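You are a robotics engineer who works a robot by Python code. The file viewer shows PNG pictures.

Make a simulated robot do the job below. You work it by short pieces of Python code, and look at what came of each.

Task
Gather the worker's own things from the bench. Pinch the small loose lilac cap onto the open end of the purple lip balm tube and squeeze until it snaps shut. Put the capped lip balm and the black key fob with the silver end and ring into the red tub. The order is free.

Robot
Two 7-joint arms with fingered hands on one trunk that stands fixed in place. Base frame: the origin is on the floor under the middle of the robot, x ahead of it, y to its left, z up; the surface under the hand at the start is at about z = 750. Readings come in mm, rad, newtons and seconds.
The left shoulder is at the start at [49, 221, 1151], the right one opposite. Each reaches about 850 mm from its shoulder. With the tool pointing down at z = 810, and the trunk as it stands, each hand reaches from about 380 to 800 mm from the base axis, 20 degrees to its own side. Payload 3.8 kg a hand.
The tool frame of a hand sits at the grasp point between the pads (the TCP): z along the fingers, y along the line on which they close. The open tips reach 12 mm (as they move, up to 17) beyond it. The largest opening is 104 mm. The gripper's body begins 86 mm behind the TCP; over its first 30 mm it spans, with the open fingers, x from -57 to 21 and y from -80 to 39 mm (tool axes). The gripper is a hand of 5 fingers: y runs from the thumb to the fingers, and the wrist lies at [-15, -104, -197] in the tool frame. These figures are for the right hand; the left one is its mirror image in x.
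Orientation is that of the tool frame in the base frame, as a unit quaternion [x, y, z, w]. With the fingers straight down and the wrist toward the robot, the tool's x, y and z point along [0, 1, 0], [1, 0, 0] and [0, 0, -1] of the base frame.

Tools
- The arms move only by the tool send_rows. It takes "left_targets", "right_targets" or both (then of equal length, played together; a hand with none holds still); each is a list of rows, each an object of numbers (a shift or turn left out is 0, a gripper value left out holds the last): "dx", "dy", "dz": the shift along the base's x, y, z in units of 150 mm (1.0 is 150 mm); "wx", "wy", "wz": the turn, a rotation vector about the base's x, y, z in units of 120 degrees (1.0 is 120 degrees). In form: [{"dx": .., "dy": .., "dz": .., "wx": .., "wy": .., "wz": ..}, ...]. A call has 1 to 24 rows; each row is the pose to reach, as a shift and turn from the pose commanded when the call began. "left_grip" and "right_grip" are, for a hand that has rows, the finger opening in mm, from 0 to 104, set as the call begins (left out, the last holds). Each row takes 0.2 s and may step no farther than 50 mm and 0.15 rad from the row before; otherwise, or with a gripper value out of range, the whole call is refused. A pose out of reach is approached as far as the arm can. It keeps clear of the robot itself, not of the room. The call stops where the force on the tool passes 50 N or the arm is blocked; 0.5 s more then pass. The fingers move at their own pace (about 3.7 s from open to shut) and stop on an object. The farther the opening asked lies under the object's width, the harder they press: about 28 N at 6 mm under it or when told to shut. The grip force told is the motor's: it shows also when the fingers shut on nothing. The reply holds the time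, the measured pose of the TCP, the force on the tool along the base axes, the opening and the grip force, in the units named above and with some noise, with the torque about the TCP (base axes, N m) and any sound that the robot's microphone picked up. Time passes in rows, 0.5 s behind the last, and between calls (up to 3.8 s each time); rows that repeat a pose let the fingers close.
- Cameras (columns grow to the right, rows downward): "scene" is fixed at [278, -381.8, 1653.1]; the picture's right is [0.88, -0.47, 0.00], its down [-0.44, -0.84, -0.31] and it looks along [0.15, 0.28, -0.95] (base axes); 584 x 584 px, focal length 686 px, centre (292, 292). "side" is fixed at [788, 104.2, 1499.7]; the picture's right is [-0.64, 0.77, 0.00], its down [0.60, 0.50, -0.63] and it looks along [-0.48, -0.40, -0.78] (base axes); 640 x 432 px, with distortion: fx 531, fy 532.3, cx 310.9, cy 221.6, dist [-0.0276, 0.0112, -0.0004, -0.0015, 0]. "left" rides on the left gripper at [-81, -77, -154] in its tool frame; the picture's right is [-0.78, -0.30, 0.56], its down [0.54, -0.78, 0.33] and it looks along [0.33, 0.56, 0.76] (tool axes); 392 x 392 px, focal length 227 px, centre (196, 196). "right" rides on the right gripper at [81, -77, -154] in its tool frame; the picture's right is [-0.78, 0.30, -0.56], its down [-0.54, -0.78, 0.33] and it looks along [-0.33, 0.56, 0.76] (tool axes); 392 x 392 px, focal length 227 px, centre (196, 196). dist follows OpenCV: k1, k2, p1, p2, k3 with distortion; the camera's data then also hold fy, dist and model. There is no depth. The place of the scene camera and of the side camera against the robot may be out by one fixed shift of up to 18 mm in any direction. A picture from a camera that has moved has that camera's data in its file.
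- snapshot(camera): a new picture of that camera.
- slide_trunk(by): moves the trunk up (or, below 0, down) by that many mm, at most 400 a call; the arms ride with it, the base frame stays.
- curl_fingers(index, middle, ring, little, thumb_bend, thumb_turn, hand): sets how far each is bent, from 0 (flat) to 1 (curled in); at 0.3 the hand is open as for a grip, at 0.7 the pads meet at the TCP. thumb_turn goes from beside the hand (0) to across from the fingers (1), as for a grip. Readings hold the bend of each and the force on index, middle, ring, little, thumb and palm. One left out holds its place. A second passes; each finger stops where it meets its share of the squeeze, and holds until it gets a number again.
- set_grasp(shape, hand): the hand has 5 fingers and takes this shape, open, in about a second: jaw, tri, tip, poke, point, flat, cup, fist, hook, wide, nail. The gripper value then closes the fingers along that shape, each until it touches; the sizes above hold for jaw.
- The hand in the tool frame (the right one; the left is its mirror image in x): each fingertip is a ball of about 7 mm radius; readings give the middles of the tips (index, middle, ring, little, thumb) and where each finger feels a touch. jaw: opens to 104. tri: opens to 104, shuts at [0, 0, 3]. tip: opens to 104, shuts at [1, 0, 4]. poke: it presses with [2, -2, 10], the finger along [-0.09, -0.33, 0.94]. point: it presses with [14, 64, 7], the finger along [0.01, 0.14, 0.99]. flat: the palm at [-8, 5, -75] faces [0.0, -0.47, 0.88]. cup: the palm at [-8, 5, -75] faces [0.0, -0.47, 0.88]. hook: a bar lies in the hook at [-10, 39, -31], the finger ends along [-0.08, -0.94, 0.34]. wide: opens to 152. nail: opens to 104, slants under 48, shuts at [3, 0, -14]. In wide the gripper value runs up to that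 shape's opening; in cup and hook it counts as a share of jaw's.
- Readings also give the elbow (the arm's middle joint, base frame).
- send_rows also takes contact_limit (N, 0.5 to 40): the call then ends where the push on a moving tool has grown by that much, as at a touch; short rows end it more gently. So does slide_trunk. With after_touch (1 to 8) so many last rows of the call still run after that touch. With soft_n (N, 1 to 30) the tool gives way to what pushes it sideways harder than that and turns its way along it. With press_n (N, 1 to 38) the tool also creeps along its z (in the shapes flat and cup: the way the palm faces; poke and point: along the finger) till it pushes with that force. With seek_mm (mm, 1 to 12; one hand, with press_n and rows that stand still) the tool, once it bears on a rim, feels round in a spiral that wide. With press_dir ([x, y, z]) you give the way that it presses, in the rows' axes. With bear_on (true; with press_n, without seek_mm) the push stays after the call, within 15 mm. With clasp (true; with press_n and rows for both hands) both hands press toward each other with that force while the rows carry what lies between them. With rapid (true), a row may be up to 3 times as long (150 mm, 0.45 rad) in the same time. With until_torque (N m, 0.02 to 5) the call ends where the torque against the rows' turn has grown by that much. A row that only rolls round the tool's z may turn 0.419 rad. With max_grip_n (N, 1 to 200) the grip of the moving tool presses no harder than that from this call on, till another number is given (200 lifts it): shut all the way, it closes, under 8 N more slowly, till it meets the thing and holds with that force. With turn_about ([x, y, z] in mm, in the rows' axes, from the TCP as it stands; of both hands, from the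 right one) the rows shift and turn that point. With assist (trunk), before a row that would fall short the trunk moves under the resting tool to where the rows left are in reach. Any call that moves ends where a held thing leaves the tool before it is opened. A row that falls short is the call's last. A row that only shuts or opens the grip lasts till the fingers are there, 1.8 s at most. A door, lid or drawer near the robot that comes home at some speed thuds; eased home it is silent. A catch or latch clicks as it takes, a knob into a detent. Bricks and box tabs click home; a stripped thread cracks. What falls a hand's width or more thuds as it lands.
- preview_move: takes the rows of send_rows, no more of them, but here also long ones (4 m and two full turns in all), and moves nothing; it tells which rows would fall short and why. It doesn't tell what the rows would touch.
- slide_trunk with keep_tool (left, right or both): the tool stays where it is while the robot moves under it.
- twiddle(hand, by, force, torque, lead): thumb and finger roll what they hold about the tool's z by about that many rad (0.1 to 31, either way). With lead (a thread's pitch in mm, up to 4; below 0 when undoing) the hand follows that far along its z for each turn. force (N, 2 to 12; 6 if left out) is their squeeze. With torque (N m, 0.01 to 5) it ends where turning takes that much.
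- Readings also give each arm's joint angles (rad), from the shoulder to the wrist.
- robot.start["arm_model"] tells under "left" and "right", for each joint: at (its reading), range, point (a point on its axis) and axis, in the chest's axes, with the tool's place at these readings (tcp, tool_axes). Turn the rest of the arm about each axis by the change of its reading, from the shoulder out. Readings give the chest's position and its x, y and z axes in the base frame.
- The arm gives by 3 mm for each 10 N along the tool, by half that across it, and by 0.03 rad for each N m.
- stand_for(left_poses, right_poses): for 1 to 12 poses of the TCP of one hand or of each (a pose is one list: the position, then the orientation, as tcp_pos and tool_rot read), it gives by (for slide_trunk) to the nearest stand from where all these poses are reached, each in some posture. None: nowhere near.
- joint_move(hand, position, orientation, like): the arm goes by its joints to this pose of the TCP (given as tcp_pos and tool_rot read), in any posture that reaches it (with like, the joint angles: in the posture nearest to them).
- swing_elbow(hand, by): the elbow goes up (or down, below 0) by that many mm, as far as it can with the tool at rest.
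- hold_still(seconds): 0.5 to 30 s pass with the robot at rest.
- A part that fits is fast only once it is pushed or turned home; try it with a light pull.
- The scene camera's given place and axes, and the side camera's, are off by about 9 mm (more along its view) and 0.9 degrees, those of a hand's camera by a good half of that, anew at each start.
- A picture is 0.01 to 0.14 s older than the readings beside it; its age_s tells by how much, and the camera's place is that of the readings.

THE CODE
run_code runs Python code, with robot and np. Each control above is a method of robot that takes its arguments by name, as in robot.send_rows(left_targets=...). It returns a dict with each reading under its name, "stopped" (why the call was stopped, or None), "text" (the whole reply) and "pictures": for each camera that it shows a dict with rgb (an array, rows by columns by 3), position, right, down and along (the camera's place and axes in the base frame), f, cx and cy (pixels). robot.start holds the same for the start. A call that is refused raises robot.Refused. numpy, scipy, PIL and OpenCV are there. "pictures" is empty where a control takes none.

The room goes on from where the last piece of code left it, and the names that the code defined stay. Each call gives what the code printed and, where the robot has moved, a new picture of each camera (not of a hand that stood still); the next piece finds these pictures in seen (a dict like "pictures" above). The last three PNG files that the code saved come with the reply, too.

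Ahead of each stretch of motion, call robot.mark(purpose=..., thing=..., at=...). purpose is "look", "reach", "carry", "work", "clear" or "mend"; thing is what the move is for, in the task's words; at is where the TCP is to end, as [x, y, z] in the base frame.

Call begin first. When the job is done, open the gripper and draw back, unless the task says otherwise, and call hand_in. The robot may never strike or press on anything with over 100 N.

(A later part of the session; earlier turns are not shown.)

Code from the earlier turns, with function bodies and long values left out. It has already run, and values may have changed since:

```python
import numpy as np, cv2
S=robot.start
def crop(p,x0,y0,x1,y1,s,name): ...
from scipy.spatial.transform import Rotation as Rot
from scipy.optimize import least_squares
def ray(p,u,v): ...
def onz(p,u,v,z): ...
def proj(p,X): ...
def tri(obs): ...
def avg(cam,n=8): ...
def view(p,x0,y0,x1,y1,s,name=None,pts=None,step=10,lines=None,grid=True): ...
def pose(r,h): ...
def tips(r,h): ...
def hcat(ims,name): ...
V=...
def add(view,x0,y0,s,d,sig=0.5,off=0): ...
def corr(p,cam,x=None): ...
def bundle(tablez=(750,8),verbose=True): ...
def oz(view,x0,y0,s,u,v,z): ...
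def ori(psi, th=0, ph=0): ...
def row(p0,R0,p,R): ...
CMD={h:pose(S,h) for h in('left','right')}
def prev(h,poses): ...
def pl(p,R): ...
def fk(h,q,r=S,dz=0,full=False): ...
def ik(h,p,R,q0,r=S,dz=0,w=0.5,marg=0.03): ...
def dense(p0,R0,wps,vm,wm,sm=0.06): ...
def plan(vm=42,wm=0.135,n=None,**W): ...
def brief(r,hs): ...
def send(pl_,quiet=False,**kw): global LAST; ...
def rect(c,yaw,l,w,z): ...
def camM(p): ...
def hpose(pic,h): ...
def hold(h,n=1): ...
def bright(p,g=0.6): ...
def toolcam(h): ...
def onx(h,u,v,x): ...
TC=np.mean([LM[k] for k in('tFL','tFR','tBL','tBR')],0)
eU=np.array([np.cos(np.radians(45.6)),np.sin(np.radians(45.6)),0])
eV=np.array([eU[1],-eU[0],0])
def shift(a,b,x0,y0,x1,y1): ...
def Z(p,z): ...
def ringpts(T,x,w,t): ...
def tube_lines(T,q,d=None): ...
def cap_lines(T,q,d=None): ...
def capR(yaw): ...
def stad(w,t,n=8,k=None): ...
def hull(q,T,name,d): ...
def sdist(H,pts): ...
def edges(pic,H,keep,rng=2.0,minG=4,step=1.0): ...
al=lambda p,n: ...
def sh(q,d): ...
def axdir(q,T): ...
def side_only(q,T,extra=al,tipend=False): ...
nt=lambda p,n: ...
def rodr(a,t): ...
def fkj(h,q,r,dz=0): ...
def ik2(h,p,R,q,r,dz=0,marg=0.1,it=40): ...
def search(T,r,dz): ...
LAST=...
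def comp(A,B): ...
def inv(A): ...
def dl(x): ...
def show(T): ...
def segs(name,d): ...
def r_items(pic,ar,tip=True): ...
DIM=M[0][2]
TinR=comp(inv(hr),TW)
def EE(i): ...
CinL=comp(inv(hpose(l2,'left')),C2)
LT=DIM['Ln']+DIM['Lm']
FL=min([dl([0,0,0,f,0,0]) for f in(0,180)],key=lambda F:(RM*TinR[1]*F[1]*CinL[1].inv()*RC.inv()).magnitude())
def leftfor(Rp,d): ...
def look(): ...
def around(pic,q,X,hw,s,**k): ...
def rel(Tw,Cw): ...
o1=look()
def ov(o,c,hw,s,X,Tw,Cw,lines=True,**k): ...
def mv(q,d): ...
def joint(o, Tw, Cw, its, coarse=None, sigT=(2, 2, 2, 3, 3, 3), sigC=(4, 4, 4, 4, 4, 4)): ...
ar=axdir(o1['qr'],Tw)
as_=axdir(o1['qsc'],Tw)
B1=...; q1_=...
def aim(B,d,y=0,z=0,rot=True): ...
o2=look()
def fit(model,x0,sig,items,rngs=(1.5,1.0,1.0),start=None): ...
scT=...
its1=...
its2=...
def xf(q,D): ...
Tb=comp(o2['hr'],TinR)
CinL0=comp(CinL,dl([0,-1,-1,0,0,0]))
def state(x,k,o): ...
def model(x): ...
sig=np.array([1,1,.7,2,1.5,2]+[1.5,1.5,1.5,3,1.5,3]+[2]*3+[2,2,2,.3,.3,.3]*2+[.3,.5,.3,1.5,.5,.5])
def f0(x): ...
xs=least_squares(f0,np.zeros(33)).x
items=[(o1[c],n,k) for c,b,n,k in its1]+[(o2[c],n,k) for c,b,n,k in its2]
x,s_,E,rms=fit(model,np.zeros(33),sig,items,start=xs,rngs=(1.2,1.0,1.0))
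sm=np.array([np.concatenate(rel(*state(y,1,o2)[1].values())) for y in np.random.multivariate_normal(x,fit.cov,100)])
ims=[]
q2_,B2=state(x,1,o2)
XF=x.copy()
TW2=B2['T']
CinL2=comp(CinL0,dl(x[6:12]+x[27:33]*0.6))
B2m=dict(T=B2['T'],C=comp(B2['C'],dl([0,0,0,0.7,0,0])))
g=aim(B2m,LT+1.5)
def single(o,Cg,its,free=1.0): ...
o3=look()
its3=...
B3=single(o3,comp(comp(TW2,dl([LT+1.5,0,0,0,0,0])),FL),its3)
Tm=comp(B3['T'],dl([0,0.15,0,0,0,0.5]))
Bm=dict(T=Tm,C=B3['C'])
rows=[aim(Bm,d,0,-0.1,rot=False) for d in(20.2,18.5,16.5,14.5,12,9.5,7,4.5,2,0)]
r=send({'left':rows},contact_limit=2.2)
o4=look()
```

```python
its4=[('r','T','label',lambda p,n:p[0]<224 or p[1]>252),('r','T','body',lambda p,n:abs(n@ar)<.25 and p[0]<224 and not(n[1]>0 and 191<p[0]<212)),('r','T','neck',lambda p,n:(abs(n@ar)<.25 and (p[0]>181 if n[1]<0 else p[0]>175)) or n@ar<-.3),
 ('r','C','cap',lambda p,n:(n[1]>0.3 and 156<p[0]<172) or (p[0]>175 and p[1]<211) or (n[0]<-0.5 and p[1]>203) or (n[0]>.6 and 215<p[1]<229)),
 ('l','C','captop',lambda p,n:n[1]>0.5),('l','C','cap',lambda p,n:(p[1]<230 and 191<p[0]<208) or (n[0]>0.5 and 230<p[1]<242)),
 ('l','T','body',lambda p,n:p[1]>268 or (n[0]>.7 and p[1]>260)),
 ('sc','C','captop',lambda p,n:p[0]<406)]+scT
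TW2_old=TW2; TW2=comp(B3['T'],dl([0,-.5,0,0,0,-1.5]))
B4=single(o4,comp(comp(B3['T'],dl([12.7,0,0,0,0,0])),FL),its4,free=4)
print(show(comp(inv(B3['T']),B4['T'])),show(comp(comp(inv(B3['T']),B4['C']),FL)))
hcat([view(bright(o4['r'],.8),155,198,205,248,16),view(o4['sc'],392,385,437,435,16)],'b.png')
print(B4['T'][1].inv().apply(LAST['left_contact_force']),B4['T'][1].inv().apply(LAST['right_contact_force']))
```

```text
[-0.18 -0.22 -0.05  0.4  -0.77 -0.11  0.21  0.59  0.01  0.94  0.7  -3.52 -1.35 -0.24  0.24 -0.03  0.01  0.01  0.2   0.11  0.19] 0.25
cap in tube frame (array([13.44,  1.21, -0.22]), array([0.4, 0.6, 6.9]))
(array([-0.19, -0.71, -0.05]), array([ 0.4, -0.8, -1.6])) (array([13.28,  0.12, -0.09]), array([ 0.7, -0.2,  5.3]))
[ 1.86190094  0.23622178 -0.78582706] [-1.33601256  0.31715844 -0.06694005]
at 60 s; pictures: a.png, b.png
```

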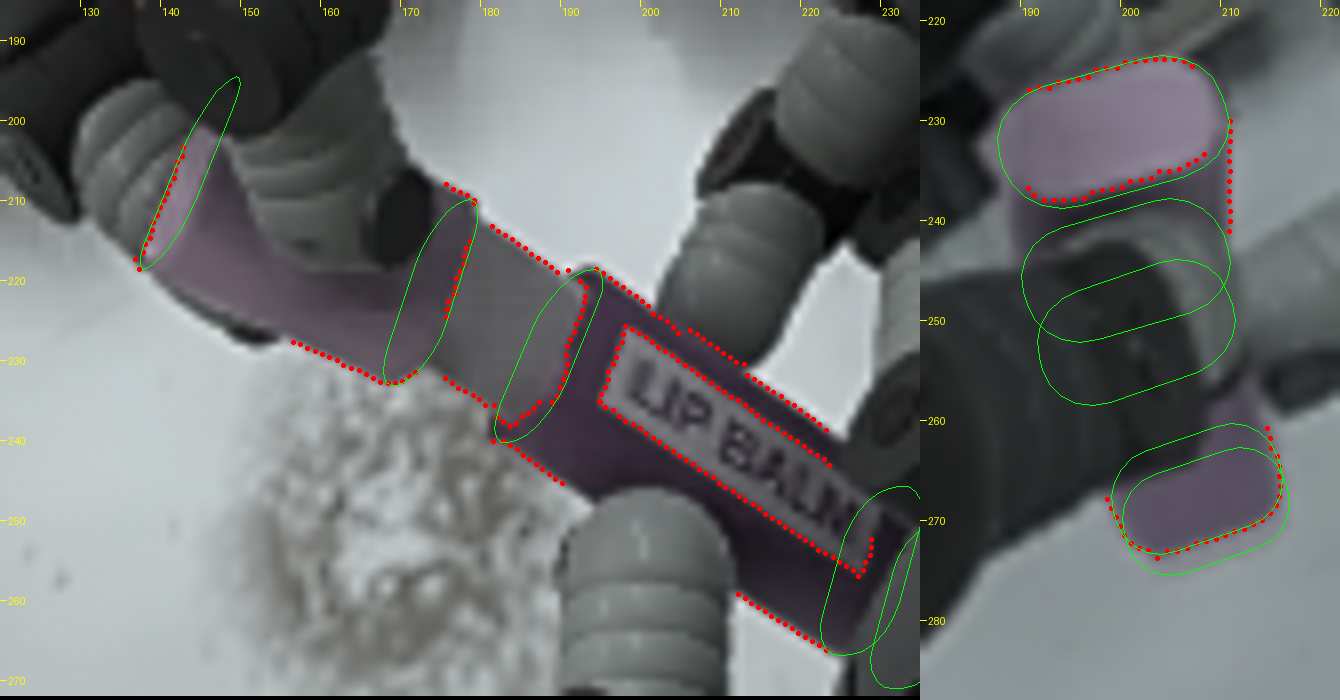

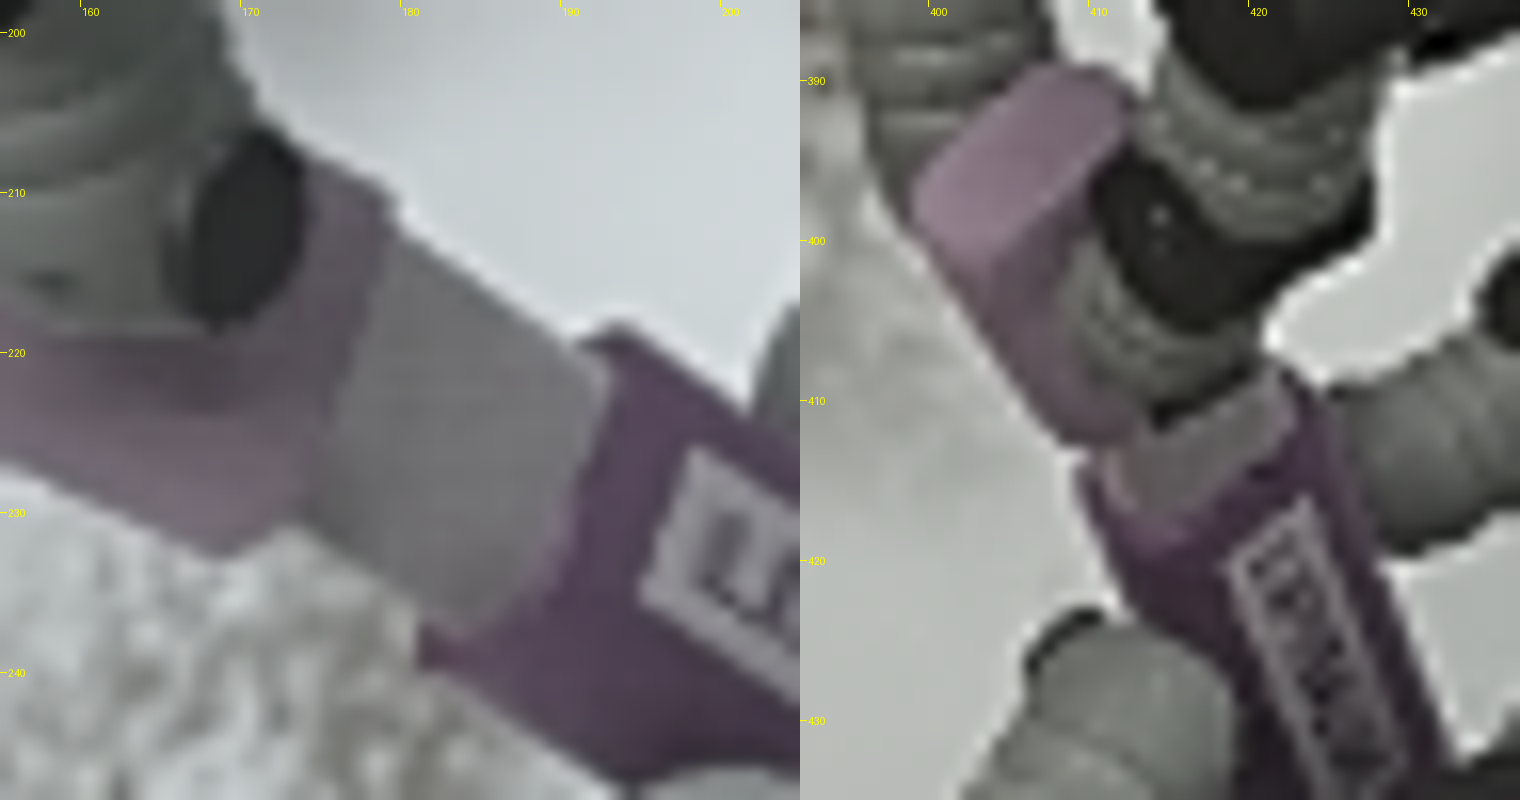

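```python
Tf=B3['T'][1]; p0,R0=CMD['left']
def lrows(lst): return {'left':[(p0+Tf.apply([a,b,c]),Rot.from_rotvec(Tf.apply([0,0,np.radians(w)]))*R0) for a,b,c,w in lst]}
rows=lrows([(0.6,-1.2,0.1,-1),(0.6,-2.4,0.2,-1.8),(0,-3,.2,-2.3),(-1.5,-3,.2,-2.6),(-3,-2.7,.2,-2.6),(-5,-2.3,.2,-2.6),(-7.5,-2,.2,-2.6),(-10,-2,.2,-2.6),(-12,-2,.2,-2.6),(-14,-2,.2,-2.6)])
robot.mark(purpose='work',thing='lilac cap',at=[float(v) for v in rows['left'][-1][0]])
r=send(rows,contact_limit=2.8); print(r['right_contact_force'],r['right_fingertips'],r['right_finger forces'])
o5=look()
hcat([view(bright(o5['r'],.8),120,185,235,272,8),view(bright(o5['l'],.8),180,218,222,288,10)],'a.png')
print('travel',Tf.inv().apply(np.array(r['left_tcp_pos'])-o4['rd']['left_tcp_pos']),Tf.inv().apply(r['left_contact_force']))
```

```text
t 62.1 stopped: None
  left pos [476.6, -338.7, 857.1] cmd [ 475.4 -340.   856.6] rot err deg [ 0.1 -0.1  0. ] F [-0.2, 0.7, 2.5] T [0.02, -0.02, 0.01] w 9.1 gf 7.6 ff [7.8, 0.0, 0.0, 0.0, 8.0, 0.0]
    tips [[-1.5, 10.2, 3.4], [9.5, -2.5, -58.6], [25.2, -3.2, -65.0], [36.7, -5.3, -69.4], [-0.9, -12.1, 0.7]] q [1.634, -0.148, -1.33, 1.031, 2.447, -0.698, -0.913] elbow [385.3, 149.3, 898.2]
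  > left_touch: [[-1.9, 5.1, 3.3], -, -, -, [-0.9, -6.8, 2.8]]
  > right_touch: [[2.8, 8.5, -14.0], -, -, -, [2.8, -10.1, -12.8]]
  > left joints allow a turn about the tool's z of: [0.349, -1.222]
[0.0, -1.9, -1.5] [[2.7, 14.2, -14.0], [-8.7, -3.0, -56.6], [-24.4, -5.4, -63.6], [-37.2, -5.7, -69.5], [2.8, -16.0, -15.1]] [5.7, 0.1, 0.0, 0.1, 5.1, 0.1]
travel [-12.92951758  -3.43335901  -0.37365892] [2.41195366 0.02275305 0.98079654]
at 62 s; pictures: scene, left, side, a.png
```

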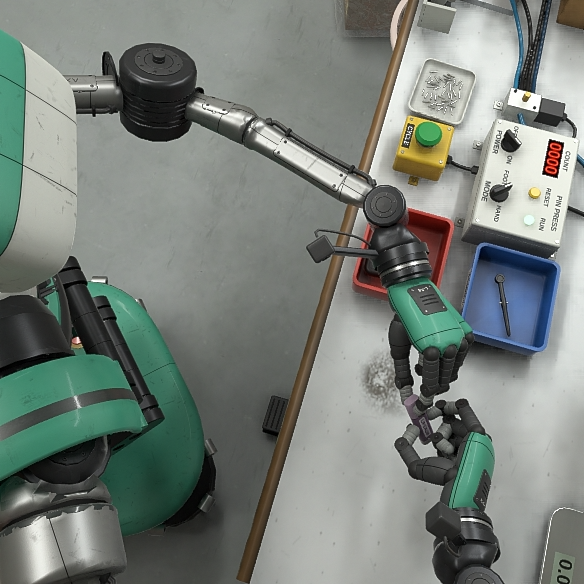

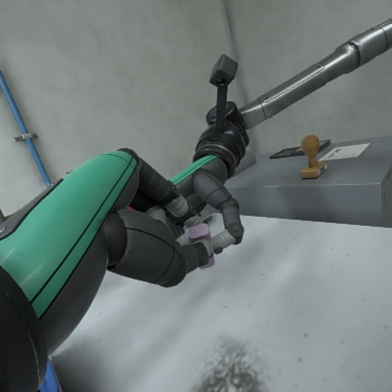

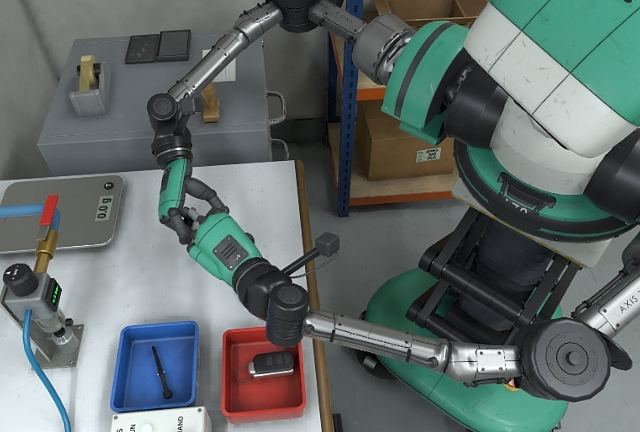

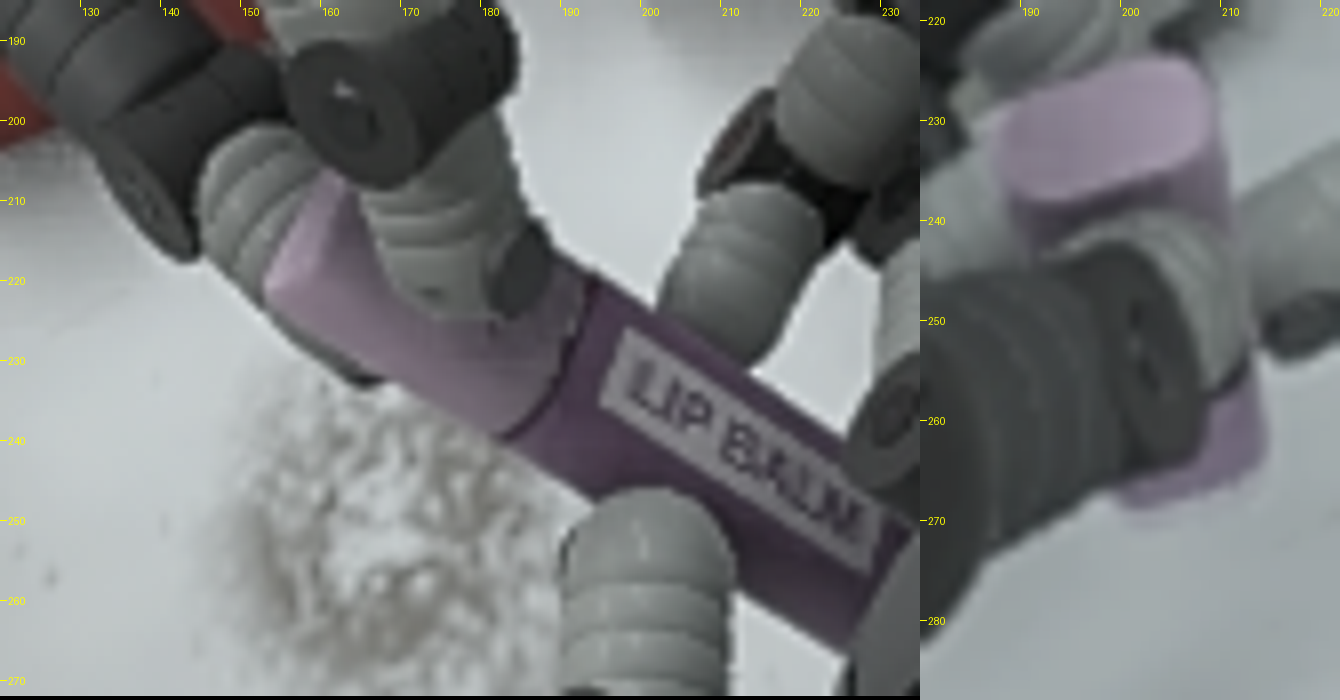

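```python
p0,R0=CMD['left']
rows=lrows([(-d,0.05*d,0,0) for d in(0.3,1,2,3,4,5,6)]); rows['right']=[CMD['right']]*7
robot.mark(purpose='work',thing='lilac cap',at=[float(v) for v in rows['left'][-1][0]])
r=send(rows,contact_limit=9,max_grip_n=9,left_grip=0,right_grip=0)
o6=look()
hcat([view(bright(o['r'],.8),145,195,235,272,8) for o in(o5,o6)],'a.png')
print('travel',Tf.inv().apply(np.array(r['left_tcp_pos'])-o5['rd']['left_tcp_pos']),Tf.inv().apply(r['left_contact_force']),Tf.inv().apply(r['right_contact_force']))
print([k for k in r if k not in S])
```

```text
t 64.0 stopped: None
  left pos [474.8, -341.0, 854.4] cmd [ 475.8 -343.7  851.9] rot err deg [-0.1  0.1 -0. ] F [-1.4, 4.5, 5.9] T [-0.02, 0.05, 0.01] w 7.0 gf 9.4 ff [9.8, 0.0, 0.0, 0.1, 9.8, 0.1]
    tips [[-0.8, 9.5, 4.2], [9.5, -2.5, -58.6], [25.2, -3.2, -65.0], [36.7, -5.3, -69.4], [-2.6, -12.1, 1.9]] q [1.627, -0.159, -1.325, 1.016, 2.445, -0.703, -0.923] elbow [382.0, 147.3, 896.0]
  right pos [477.5, -352.7, 819.5] cmd [ 475.2 -349.9  821.7] rot err deg [-0.2 -0.1 -0.4] F [1.8, -3.8, -5.3] T [0.05, 0.06, -0.01] w 12.6 gf 8.8 ff [9.1, 0.0, 0.0, 0.0, 7.8, 0.1]
    tips [[3.9, 13.1, -13.5], [-8.3, -2.4, -59.6], [-24.8, -4.1, -65.5], [-36.8, -5.8, -70.2], [1.0, -15.2, -15.1]] q [1.239, 1.801, -1.122, 1.798, 2.786, -0.941, -0.4] elbow [91.8, -512.4, 1011.0]
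  > left_touch: [[-0.6, 5.1, 2.7], -, -, -, [-1.9, -7.2, 3.1]]
  > right_touch: [[3.7, 9.6, -12.9], -, -, -, [1.1, -10.2, -12.2]]
  > left joints allow a turn about the tool's z of: [0.349, -1.222]
  > right joints allow a turn about the tool's z of: [1.396, -0.175]
travel [-3.30027127  2.21804433 -0.09213525] [ 7.53467468  0.49865334 -0.00472273] [-6.68649803 -1.02272774 -0.12154044]
['left_touch', 'right_touch', "left joints allow a turn about the tool's z of", "right joints allow a turn about the tool's z of"]
at 64 s; pictures: scene, left, side, a.png
```

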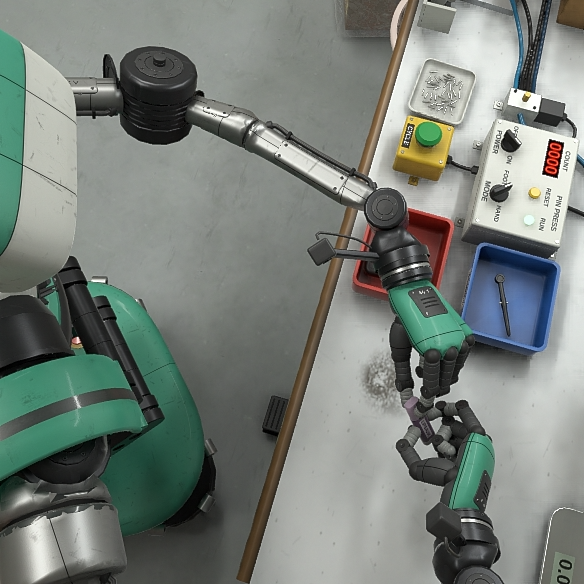

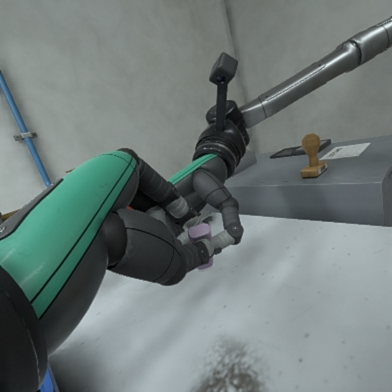

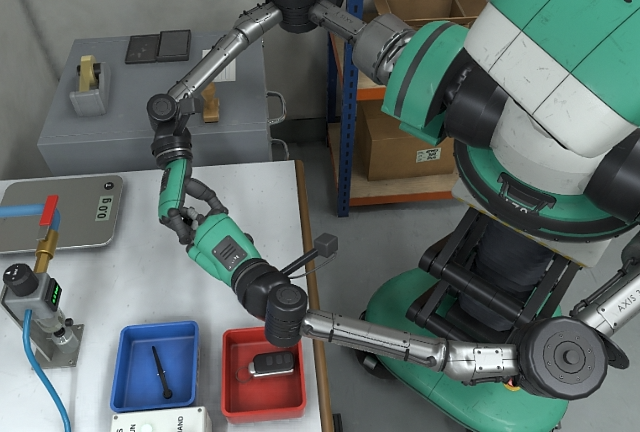

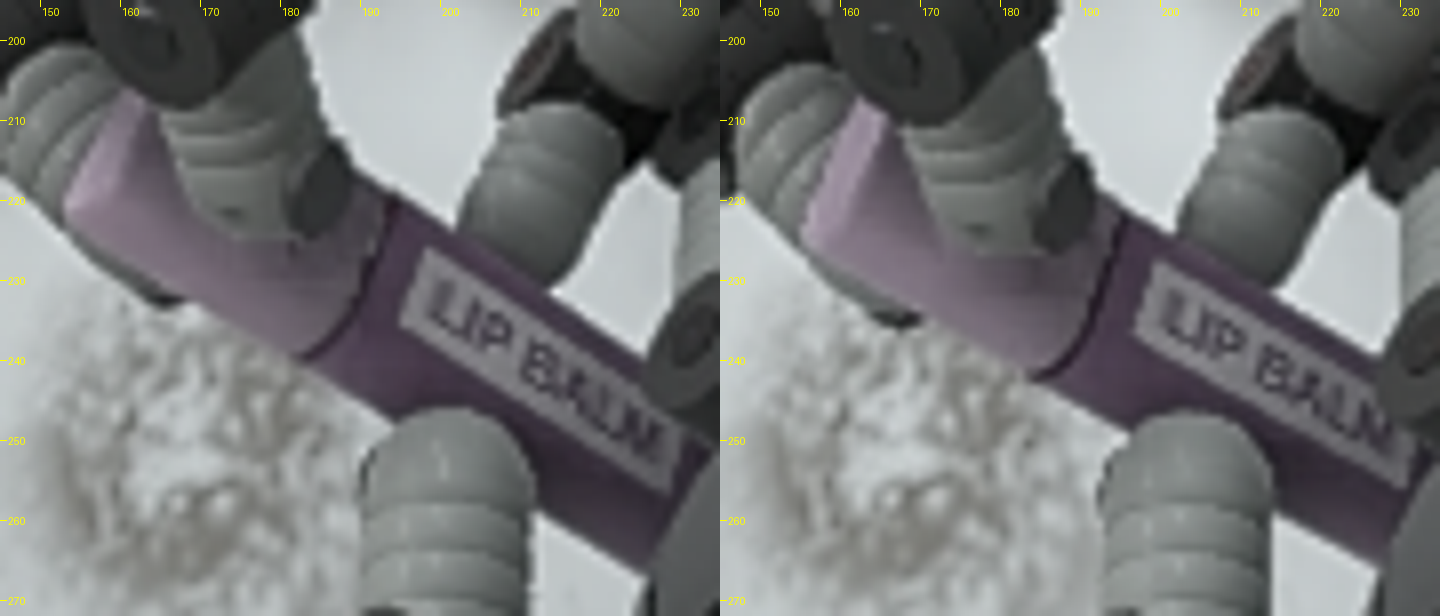

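```python
p0,R0=CMD['left']
rows=lrows([(-d,0.0,0,0) for d in(0.3,1.2,2.5,4,5.5,7,8.5)]); rows['right']=[CMD['right']]*7
robot.mark(purpose='work',thing='lilac cap',at=[float(v) for v in rows['left'][-1][0]])
r=send(rows,contact_limit=10,max_grip_n=14,left_grip=0,right_grip=0)
o7=look()
hcat([view(bright(o['r'],.8),145,195,235,272,8) for o in(o6,o7)],'a.png')
print('travel',Tf.inv().apply(np.array(r['left_tcp_pos'])-o6['rd']['left_tcp_pos']),Tf.inv().apply(r['left_contact_force']),Tf.inv().apply(r['right_contact_force']))
print([k for k in r if k not in S])
```

```text
t 65.8 stopped: None
  left pos [477.4, -346.1, 850.7] cmd [ 476.8 -348.9  845.2] rot err deg [-0.2  0.2 -0.4] F [-4.2, 7.0, 8.3] T [0.0, 0.04, -0.03] w 6.2 gf 13.7 ff [13.7, 0.0, 0.0, 0.0, 16.0, 0.1]
    tips [[-0.8, 9.5, 4.2], [9.5, -2.5, -58.6], [25.2, -3.2, -65.0], [36.7, -5.3, -69.4], [-2.6, -12.1, 1.9]] q [1.614, -0.188, -1.314, 0.97, 2.445, -0.724, -0.946] elbow [380.4, 137.1, 893.3]
  right pos [477.9, -354.4, 817.4] cmd [ 475.2 -349.9  821.7] rot err deg [-0.2  0.1 -0.6] F [4.6, -7.9, -9.7] T [0.15, 0.12, -0.03] w 10.6 gf 14.4 ff [14.0, 0.0, 0.1, 0.0, 12.4, 0.0]
    tips [[7.3, 11.6, -13.1], [-8.3, -2.4, -59.6], [-24.8, -4.1, -65.5], [-36.8, -5.8, -70.2], [1.0, -15.2, -15.1]] q [1.239, 1.799, -1.122, 1.792, 2.784, -0.942, -0.4] elbow [88.3, -513.2, 1012.1]
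  > left_touch: [[-1.3, 5.0, 3.8], -, -, -, [-2.0, -6.7, 3.5]]
  > right_touch: [[5.4, 7.9, -11.4], -, -, -, [1.1, -9.7, -10.6]]
  > left joints allow a turn about the tool's z of: [0.349, -1.222]
  > right joints allow a turn about the tool's z of: [1.396, -0.175]
  > heard: snap
travel [-6.31686935 -1.63467429  1.97104075] [11.27519312  2.79028773 -0.78378218] [-12.96928441  -3.00315441   0.66236357]
['left_touch', 'right_touch', "left joints allow a turn about the tool's z of", "right joints allow a turn about the tool's z of", 'heard']
at 66 s; pictures: scene, left, side, a.png
```

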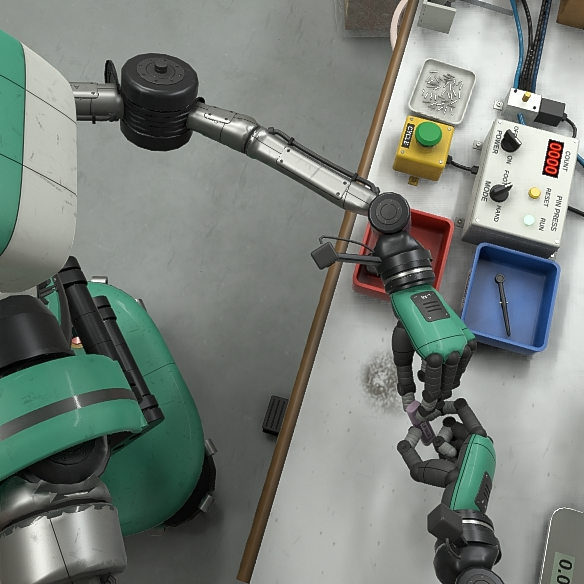

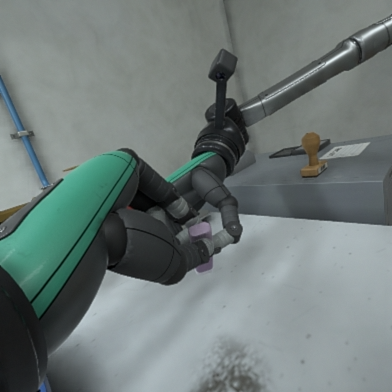

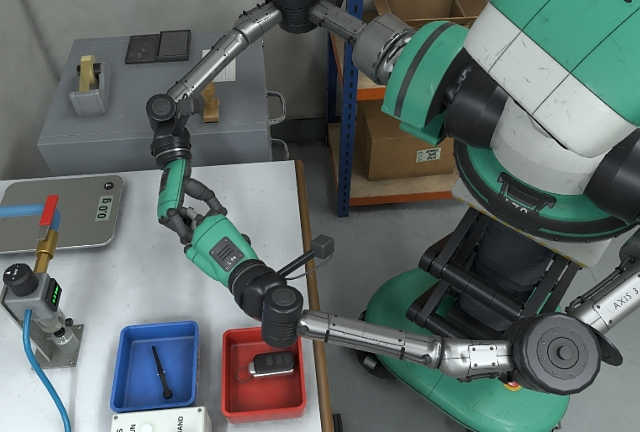

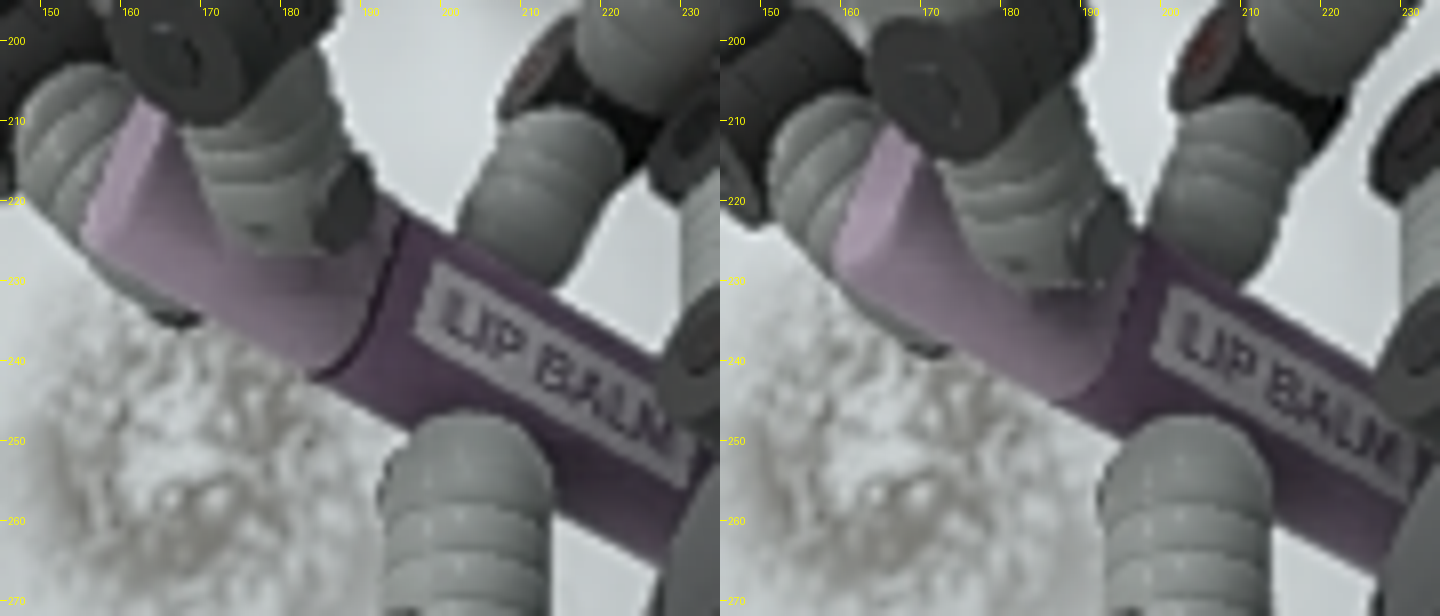

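```python
p0,R0=CMD['left']
robot.mark(purpose='work',thing='lilac cap',at=[float(v) for v in p0+Tf.apply([12,0.6,0])])
r=send(lrows([(d,0.06*d,0,0) for d in(3,6.5,9)]))
f=Tf.inv().apply((np.array(r['left_contact_force'])-r['right_contact_force'])/2); print('F',f,r['right_fingertips'])
o8=look()
if not r['stopped'] and f[0]<4:
    d1=float(np.clip((f[0]+2.0)/0.9,1,6)); p0,R0=CMD['left']
    rows=lrows([(d1*k,0,0,0) for k in(0.3,0.65,1,1)]); rows['right']=[CMD['right']]*4
    r=send(rows,max_grip_n=6,left_grip=0,right_grip=0,contact_limit=float(max(f[0],0)+3.2))
    f=Tf.inv().apply((np.array(r['left_contact_force'])-r['right_contact_force'])/2); print('F',f,d1)
o9=look()
hcat([view(bright(o['r'],.8),145,195,235,272,8) for o in(o8,o9)],'a.png')
```

```text
t 66.9 stopped: None
  left pos [476.3, -341.7, 853.2] cmd [ 475.2 -343.5  852.2] rot err deg [ 0.   0.2 -0.2] F [-2.2, 2.5, 2.0] T [0.0, 0.02, -0.01] w 6.3 gf 14.2 ff [14.2, 0.0, 0.0, 0.1, 15.5, 0.1]
    tips [[-0.8, 9.5, 4.2], [9.5, -2.5, -58.6], [25.2, -3.2, -65.0], [36.7, -5.3, -69.4], [-0.5, -12.0, 3.2]] q [1.62, -0.164, -1.318, 1.011, 2.435, -0.709, -0.922] elbow [383.8, 144.4, 890.9]
  > left_touch: [[-1.2, 5.1, 3.8], -, -, -, [-1.6, -7.2, 3.3]]
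  > right_touch: [[8.2, 8.7, -10.1], -, -, -, [2.8, -9.9, -10.4]]
  > left joints allow a turn about the tool's z of: [0.349, -1.222]
F [ 3.78055898  1.52619594 -0.77820287] [[7.3, 11.6, -13.1], [-8.3, -2.4, -59.6], [-24.8, -4.1, -65.5], [-36.8, -5.8, -70.2], [4.3, -14.9, -14.3]]
t 68.0 stopped: None
  left pos [475.3, -338.7, 856.3] cmd [ 474.5 -339.9  857. ] rot err deg [ 0.   0.1 -0.2] F [1.0, -1.5, -1.9] T [0.05, 0.03, 0.05] w 6.5 gf 6.2 ff [5.5, 0.0, 0.0, 0.0, 6.5, 0.0]
    tips [[-0.8, 9.5, 4.2], [9.5, -2.5, -58.6], [25.2, -3.2, -65.0], [36.7, -5.3, -69.4], [2.6, -13.5, 3.6]] q [1.623, -0.152, -1.319, 1.03, 2.429, -0.703, -0.908] elbow [381.3, 148.3, 895.6]
  right pos [476.6, -351.8, 820.9] cmd [ 475.2 -349.9  821.7] rot err deg [-0.2 -0.3 -0.2] F [-1.2, 0.2, 2.1] T [-0.02, -0.02, 0.03] w 11.5 gf 6.3 ff [8.0, 0.0, 0.0, 0.0, 8.7, 0.0]
    tips [[3.2, 12.1, -14.9], [-8.3, -2.4, -59.6], [-24.8, -4.1, -65.5], [-36.8, -5.8, -70.2], [4.8, -16.3, -13.7]] q [1.241, 1.805, -1.119, 1.805, 2.786, -0.939, -0.398] elbow [88.2, -509.8, 1010.3]
  > left_touch: [[-0.8, 4.9, 4.1], -, -, -, [1.3, -6.2, 4.1]]
  > right_touch: [[2.3, 6.5, -12.5], -, -, -, [4.7, -10.8, -13.1]]
  > left joints allow a turn about the tool's z of: [0.349, -1.222]
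  > right joints allow a turn about the tool's z of: [1.396, -0.175]
F [-2.21904034 -0.89718242 -0.45102514] 6.0
at 68 s; pictures: scene, right, left, side, a.png
```

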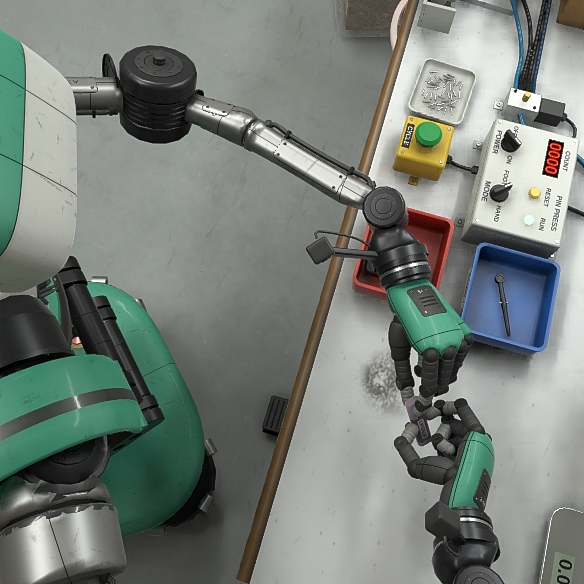

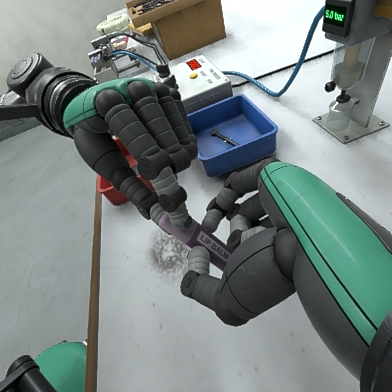

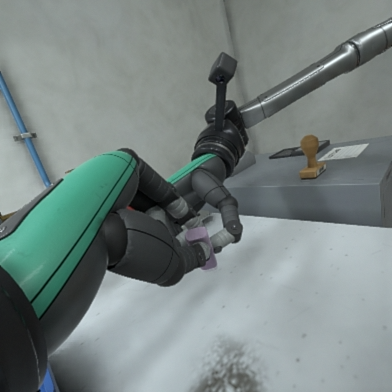

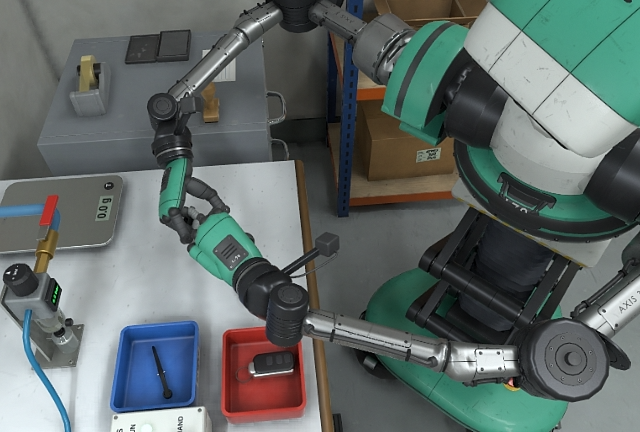

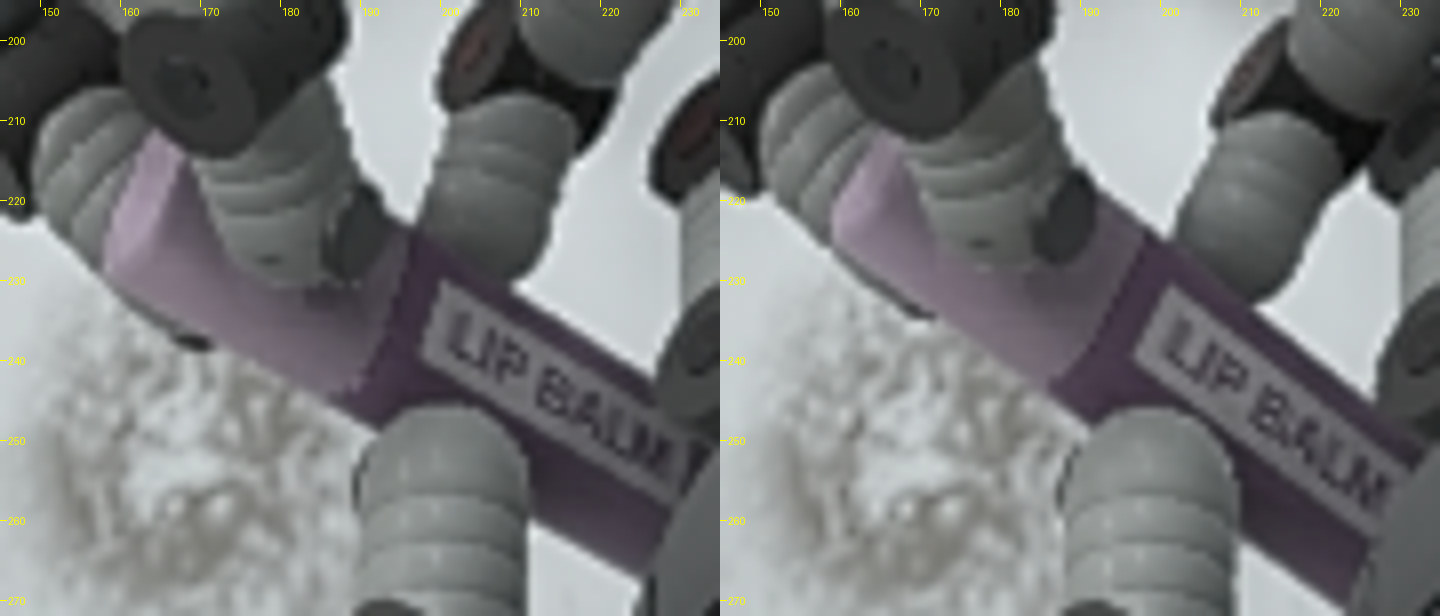

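```python
hcat([view(bright(o['l'],.8),175,210,245,280,7) for o in(o5,o8,o9)],'b.png')
hcat([view(o['sc'],390,385,450,450,8) for o in(o5,o8,o9)],'c.png')
tc=toolcam('right')
def fit_r(o,T0):
    a=axdir(tc,T0)
    items=[(o['r'],'label',lambda p,n:p[0]<225),(o['r'],'body',lambda p,n:abs(n@a)<.25 and p[0]<224 and not(n[1]>0 and 191<p[0]<212) and not(n[1]<0 and 201<p[0]<212)),(o['r'],'cap',lambda p,n:(n[1]>0.3 and 174<p[0]<186) or (n[0]<-.5 and p[1]>213))]
    x,s_,E,rms=fit(lambda x:[(tc,comp(T0,dl(x)),DIM)]*3,np.zeros(6),np.array([3,3,1,20,3,6.]),items,rngs=(2,1.5,1,1))
    T=comp(T0,dl(x));print(show(comp(T,FL)),s_.round(1),rms)
    return T,view(o['r'],145,195,235,272,8,lines=tube_lines(T,tc)[:3]+cap_lines(T,tc),pts=np.vstack(E))
T8,i8=fit_r(o8,comp(TinR,dl([-5,1,0,0,0,0])))
best=None
T9g=comp(TinR,dl([-5.5,0,0,-15,0,-5]))
T9,i9=fit_r(o9,T9g); hcat([i8,i9],'a.png')
print('balls in tube frame',(inv(T9)[0]+inv(T9)[1].apply(np.array(LAST['right_fingertips'])[[0,4]])).round(1))
print('before',(inv(TinR)[0]+inv(TinR)[1].apply([[3,13.2,-13.5],[3,-15.8,-14.7]])).round(1))
```

```text
(array([ 15.04,  -1.49, -10.15]), array([-0.1,  2.1, -1.2])) [0.3 0.3 0.6 1.  1.9 0.9] 0.13496505837329228
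(array([ 14.87,  -0.69, -10.27]), array([-7.7,  1.6,  5.1])) [0.3 0.1 0.6 0.9 2.  0.6] 0.18329052999963732
balls in tube frame [[-10.3 -14.3   3.1]
 [-11.3  14.    5.7]]
before [[-15.4 -13.8   2.4]
 [-15.9  15.1   4.3]]
at 68 s; pictures: b.png, c.png, a.png
```

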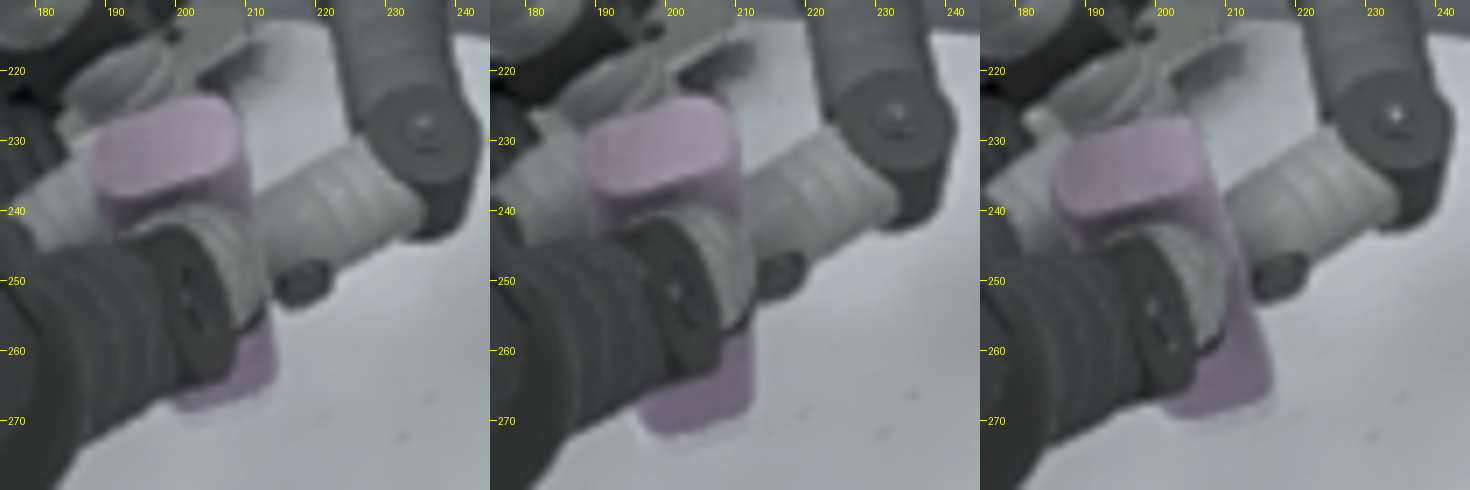

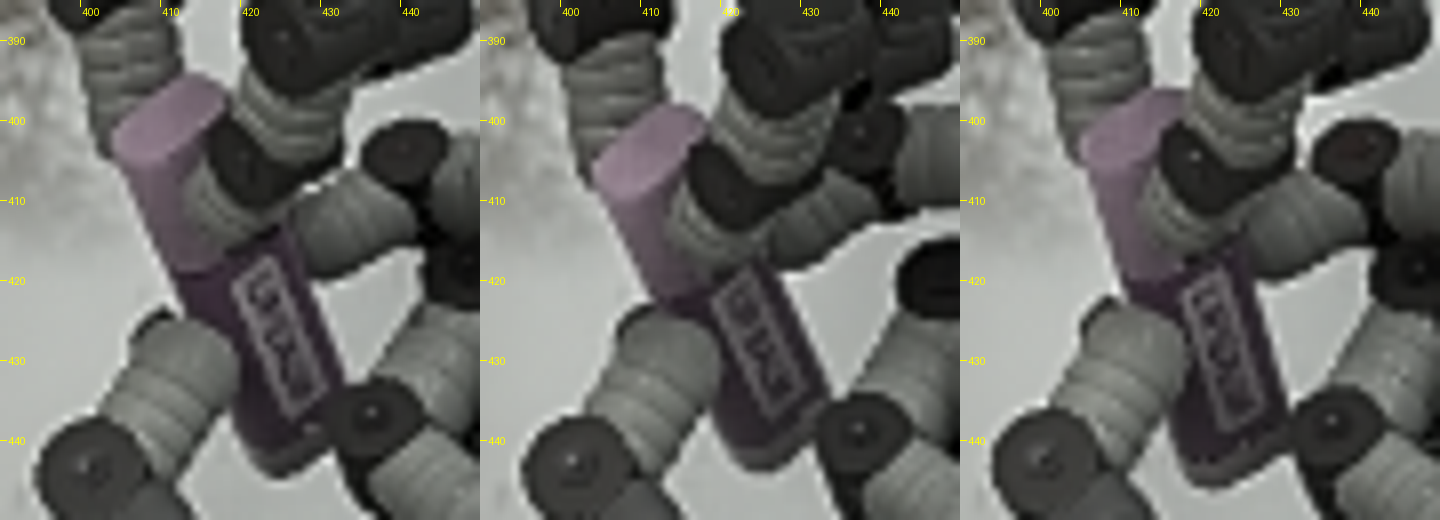

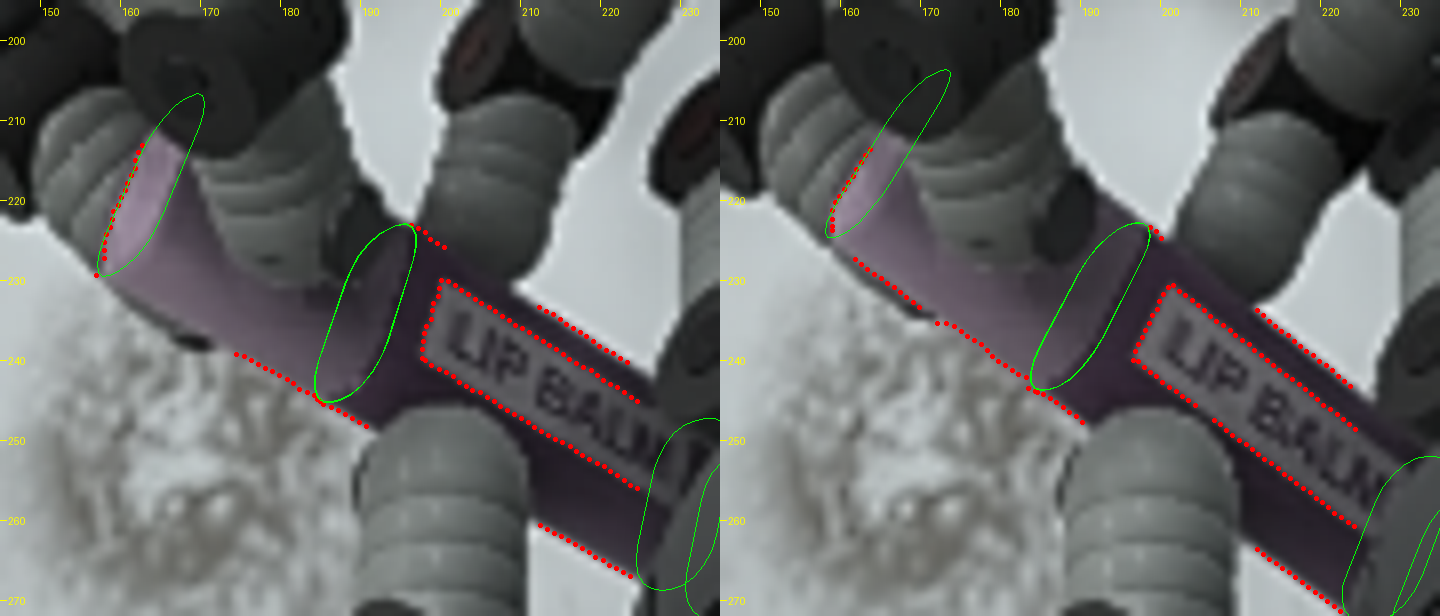

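```python
p0,R0=CMD['left']
robot.mark(purpose='clear',thing='lilac cap',at=[430.,40.,960.])
r=send(lrows([(-2,0.5,0,0)]*3),left_grip=24)
o10=look(); print(r['right_fingertips'],r['right_finger forces'],r['right_grip_width'])
hcat([view(bright(o10['r'],.8),140,190,235,272,8),view(bright(o10['l'],.8),175,210,245,280,9)],'a.png')
Q={k:corr(v[1],v[0]) for k,v in V.items()}
print([( ((X-TC)@eU).round(1),((X-TC)@eV).round(1)) for X in [onz(Q['sd0'],u,v,767) for u,v in[(254,355),(293,353),(254,371),(293,369)]]])
```

```text
t 69.1 stopped: None
  left pos [475.9, -339.8, 857.0] cmd [ 474.2 -341.2  855.4] rot err deg [-0.1  0.1 -0. ] F [0.2, -0.1, -0.6] T [0.01, 0.0, 0.0] w 19.8 gf 0.0 ff [0.0, 0.0, 0.0, 0.1, 0.0, 0.1]
    tips [[-0.4, 17.5, 4.4], [8.5, -3.6, -54.0], [25.6, -7.6, -61.9], [36.7, -7.1, -67.3], [1.4, -20.9, 2.4]] q [1.621, -0.157, -1.318, 1.025, 2.429, -0.705, -0.911] elbow [385.8, 147.5, 893.2]
  > left_mean force: [0.6, 0.1, -0.26]
  > right_mean force: [-0.11, -0.58, -0.1]
  > right_touch: [[4.5, 8.0, -11.7], -, -, -, [2.5, -10.2, -11.1]]
  > left joints allow a turn about the tool's z of: [0.349, -1.222]
[[4.3, 11.7, -13.4], [-8.3, -2.4, -59.6], [-24.8, -4.1, -65.5], [-36.8, -5.8, -70.2], [4.1, -15.2, -14.6]] [6.6, 0.0, 0.1, 0.0, 6.8, 0.0] 11.4
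[(np.float64(-32.2), np.float64(12.8)), (np.float64(-29.7), np.float64(-44.7)), (np.float64(-7.2), np.float64(13.5)), (np.float64(-4.7), np.float64(-42.8))]
at 69 s; pictures: scene, left, side, a.png
```

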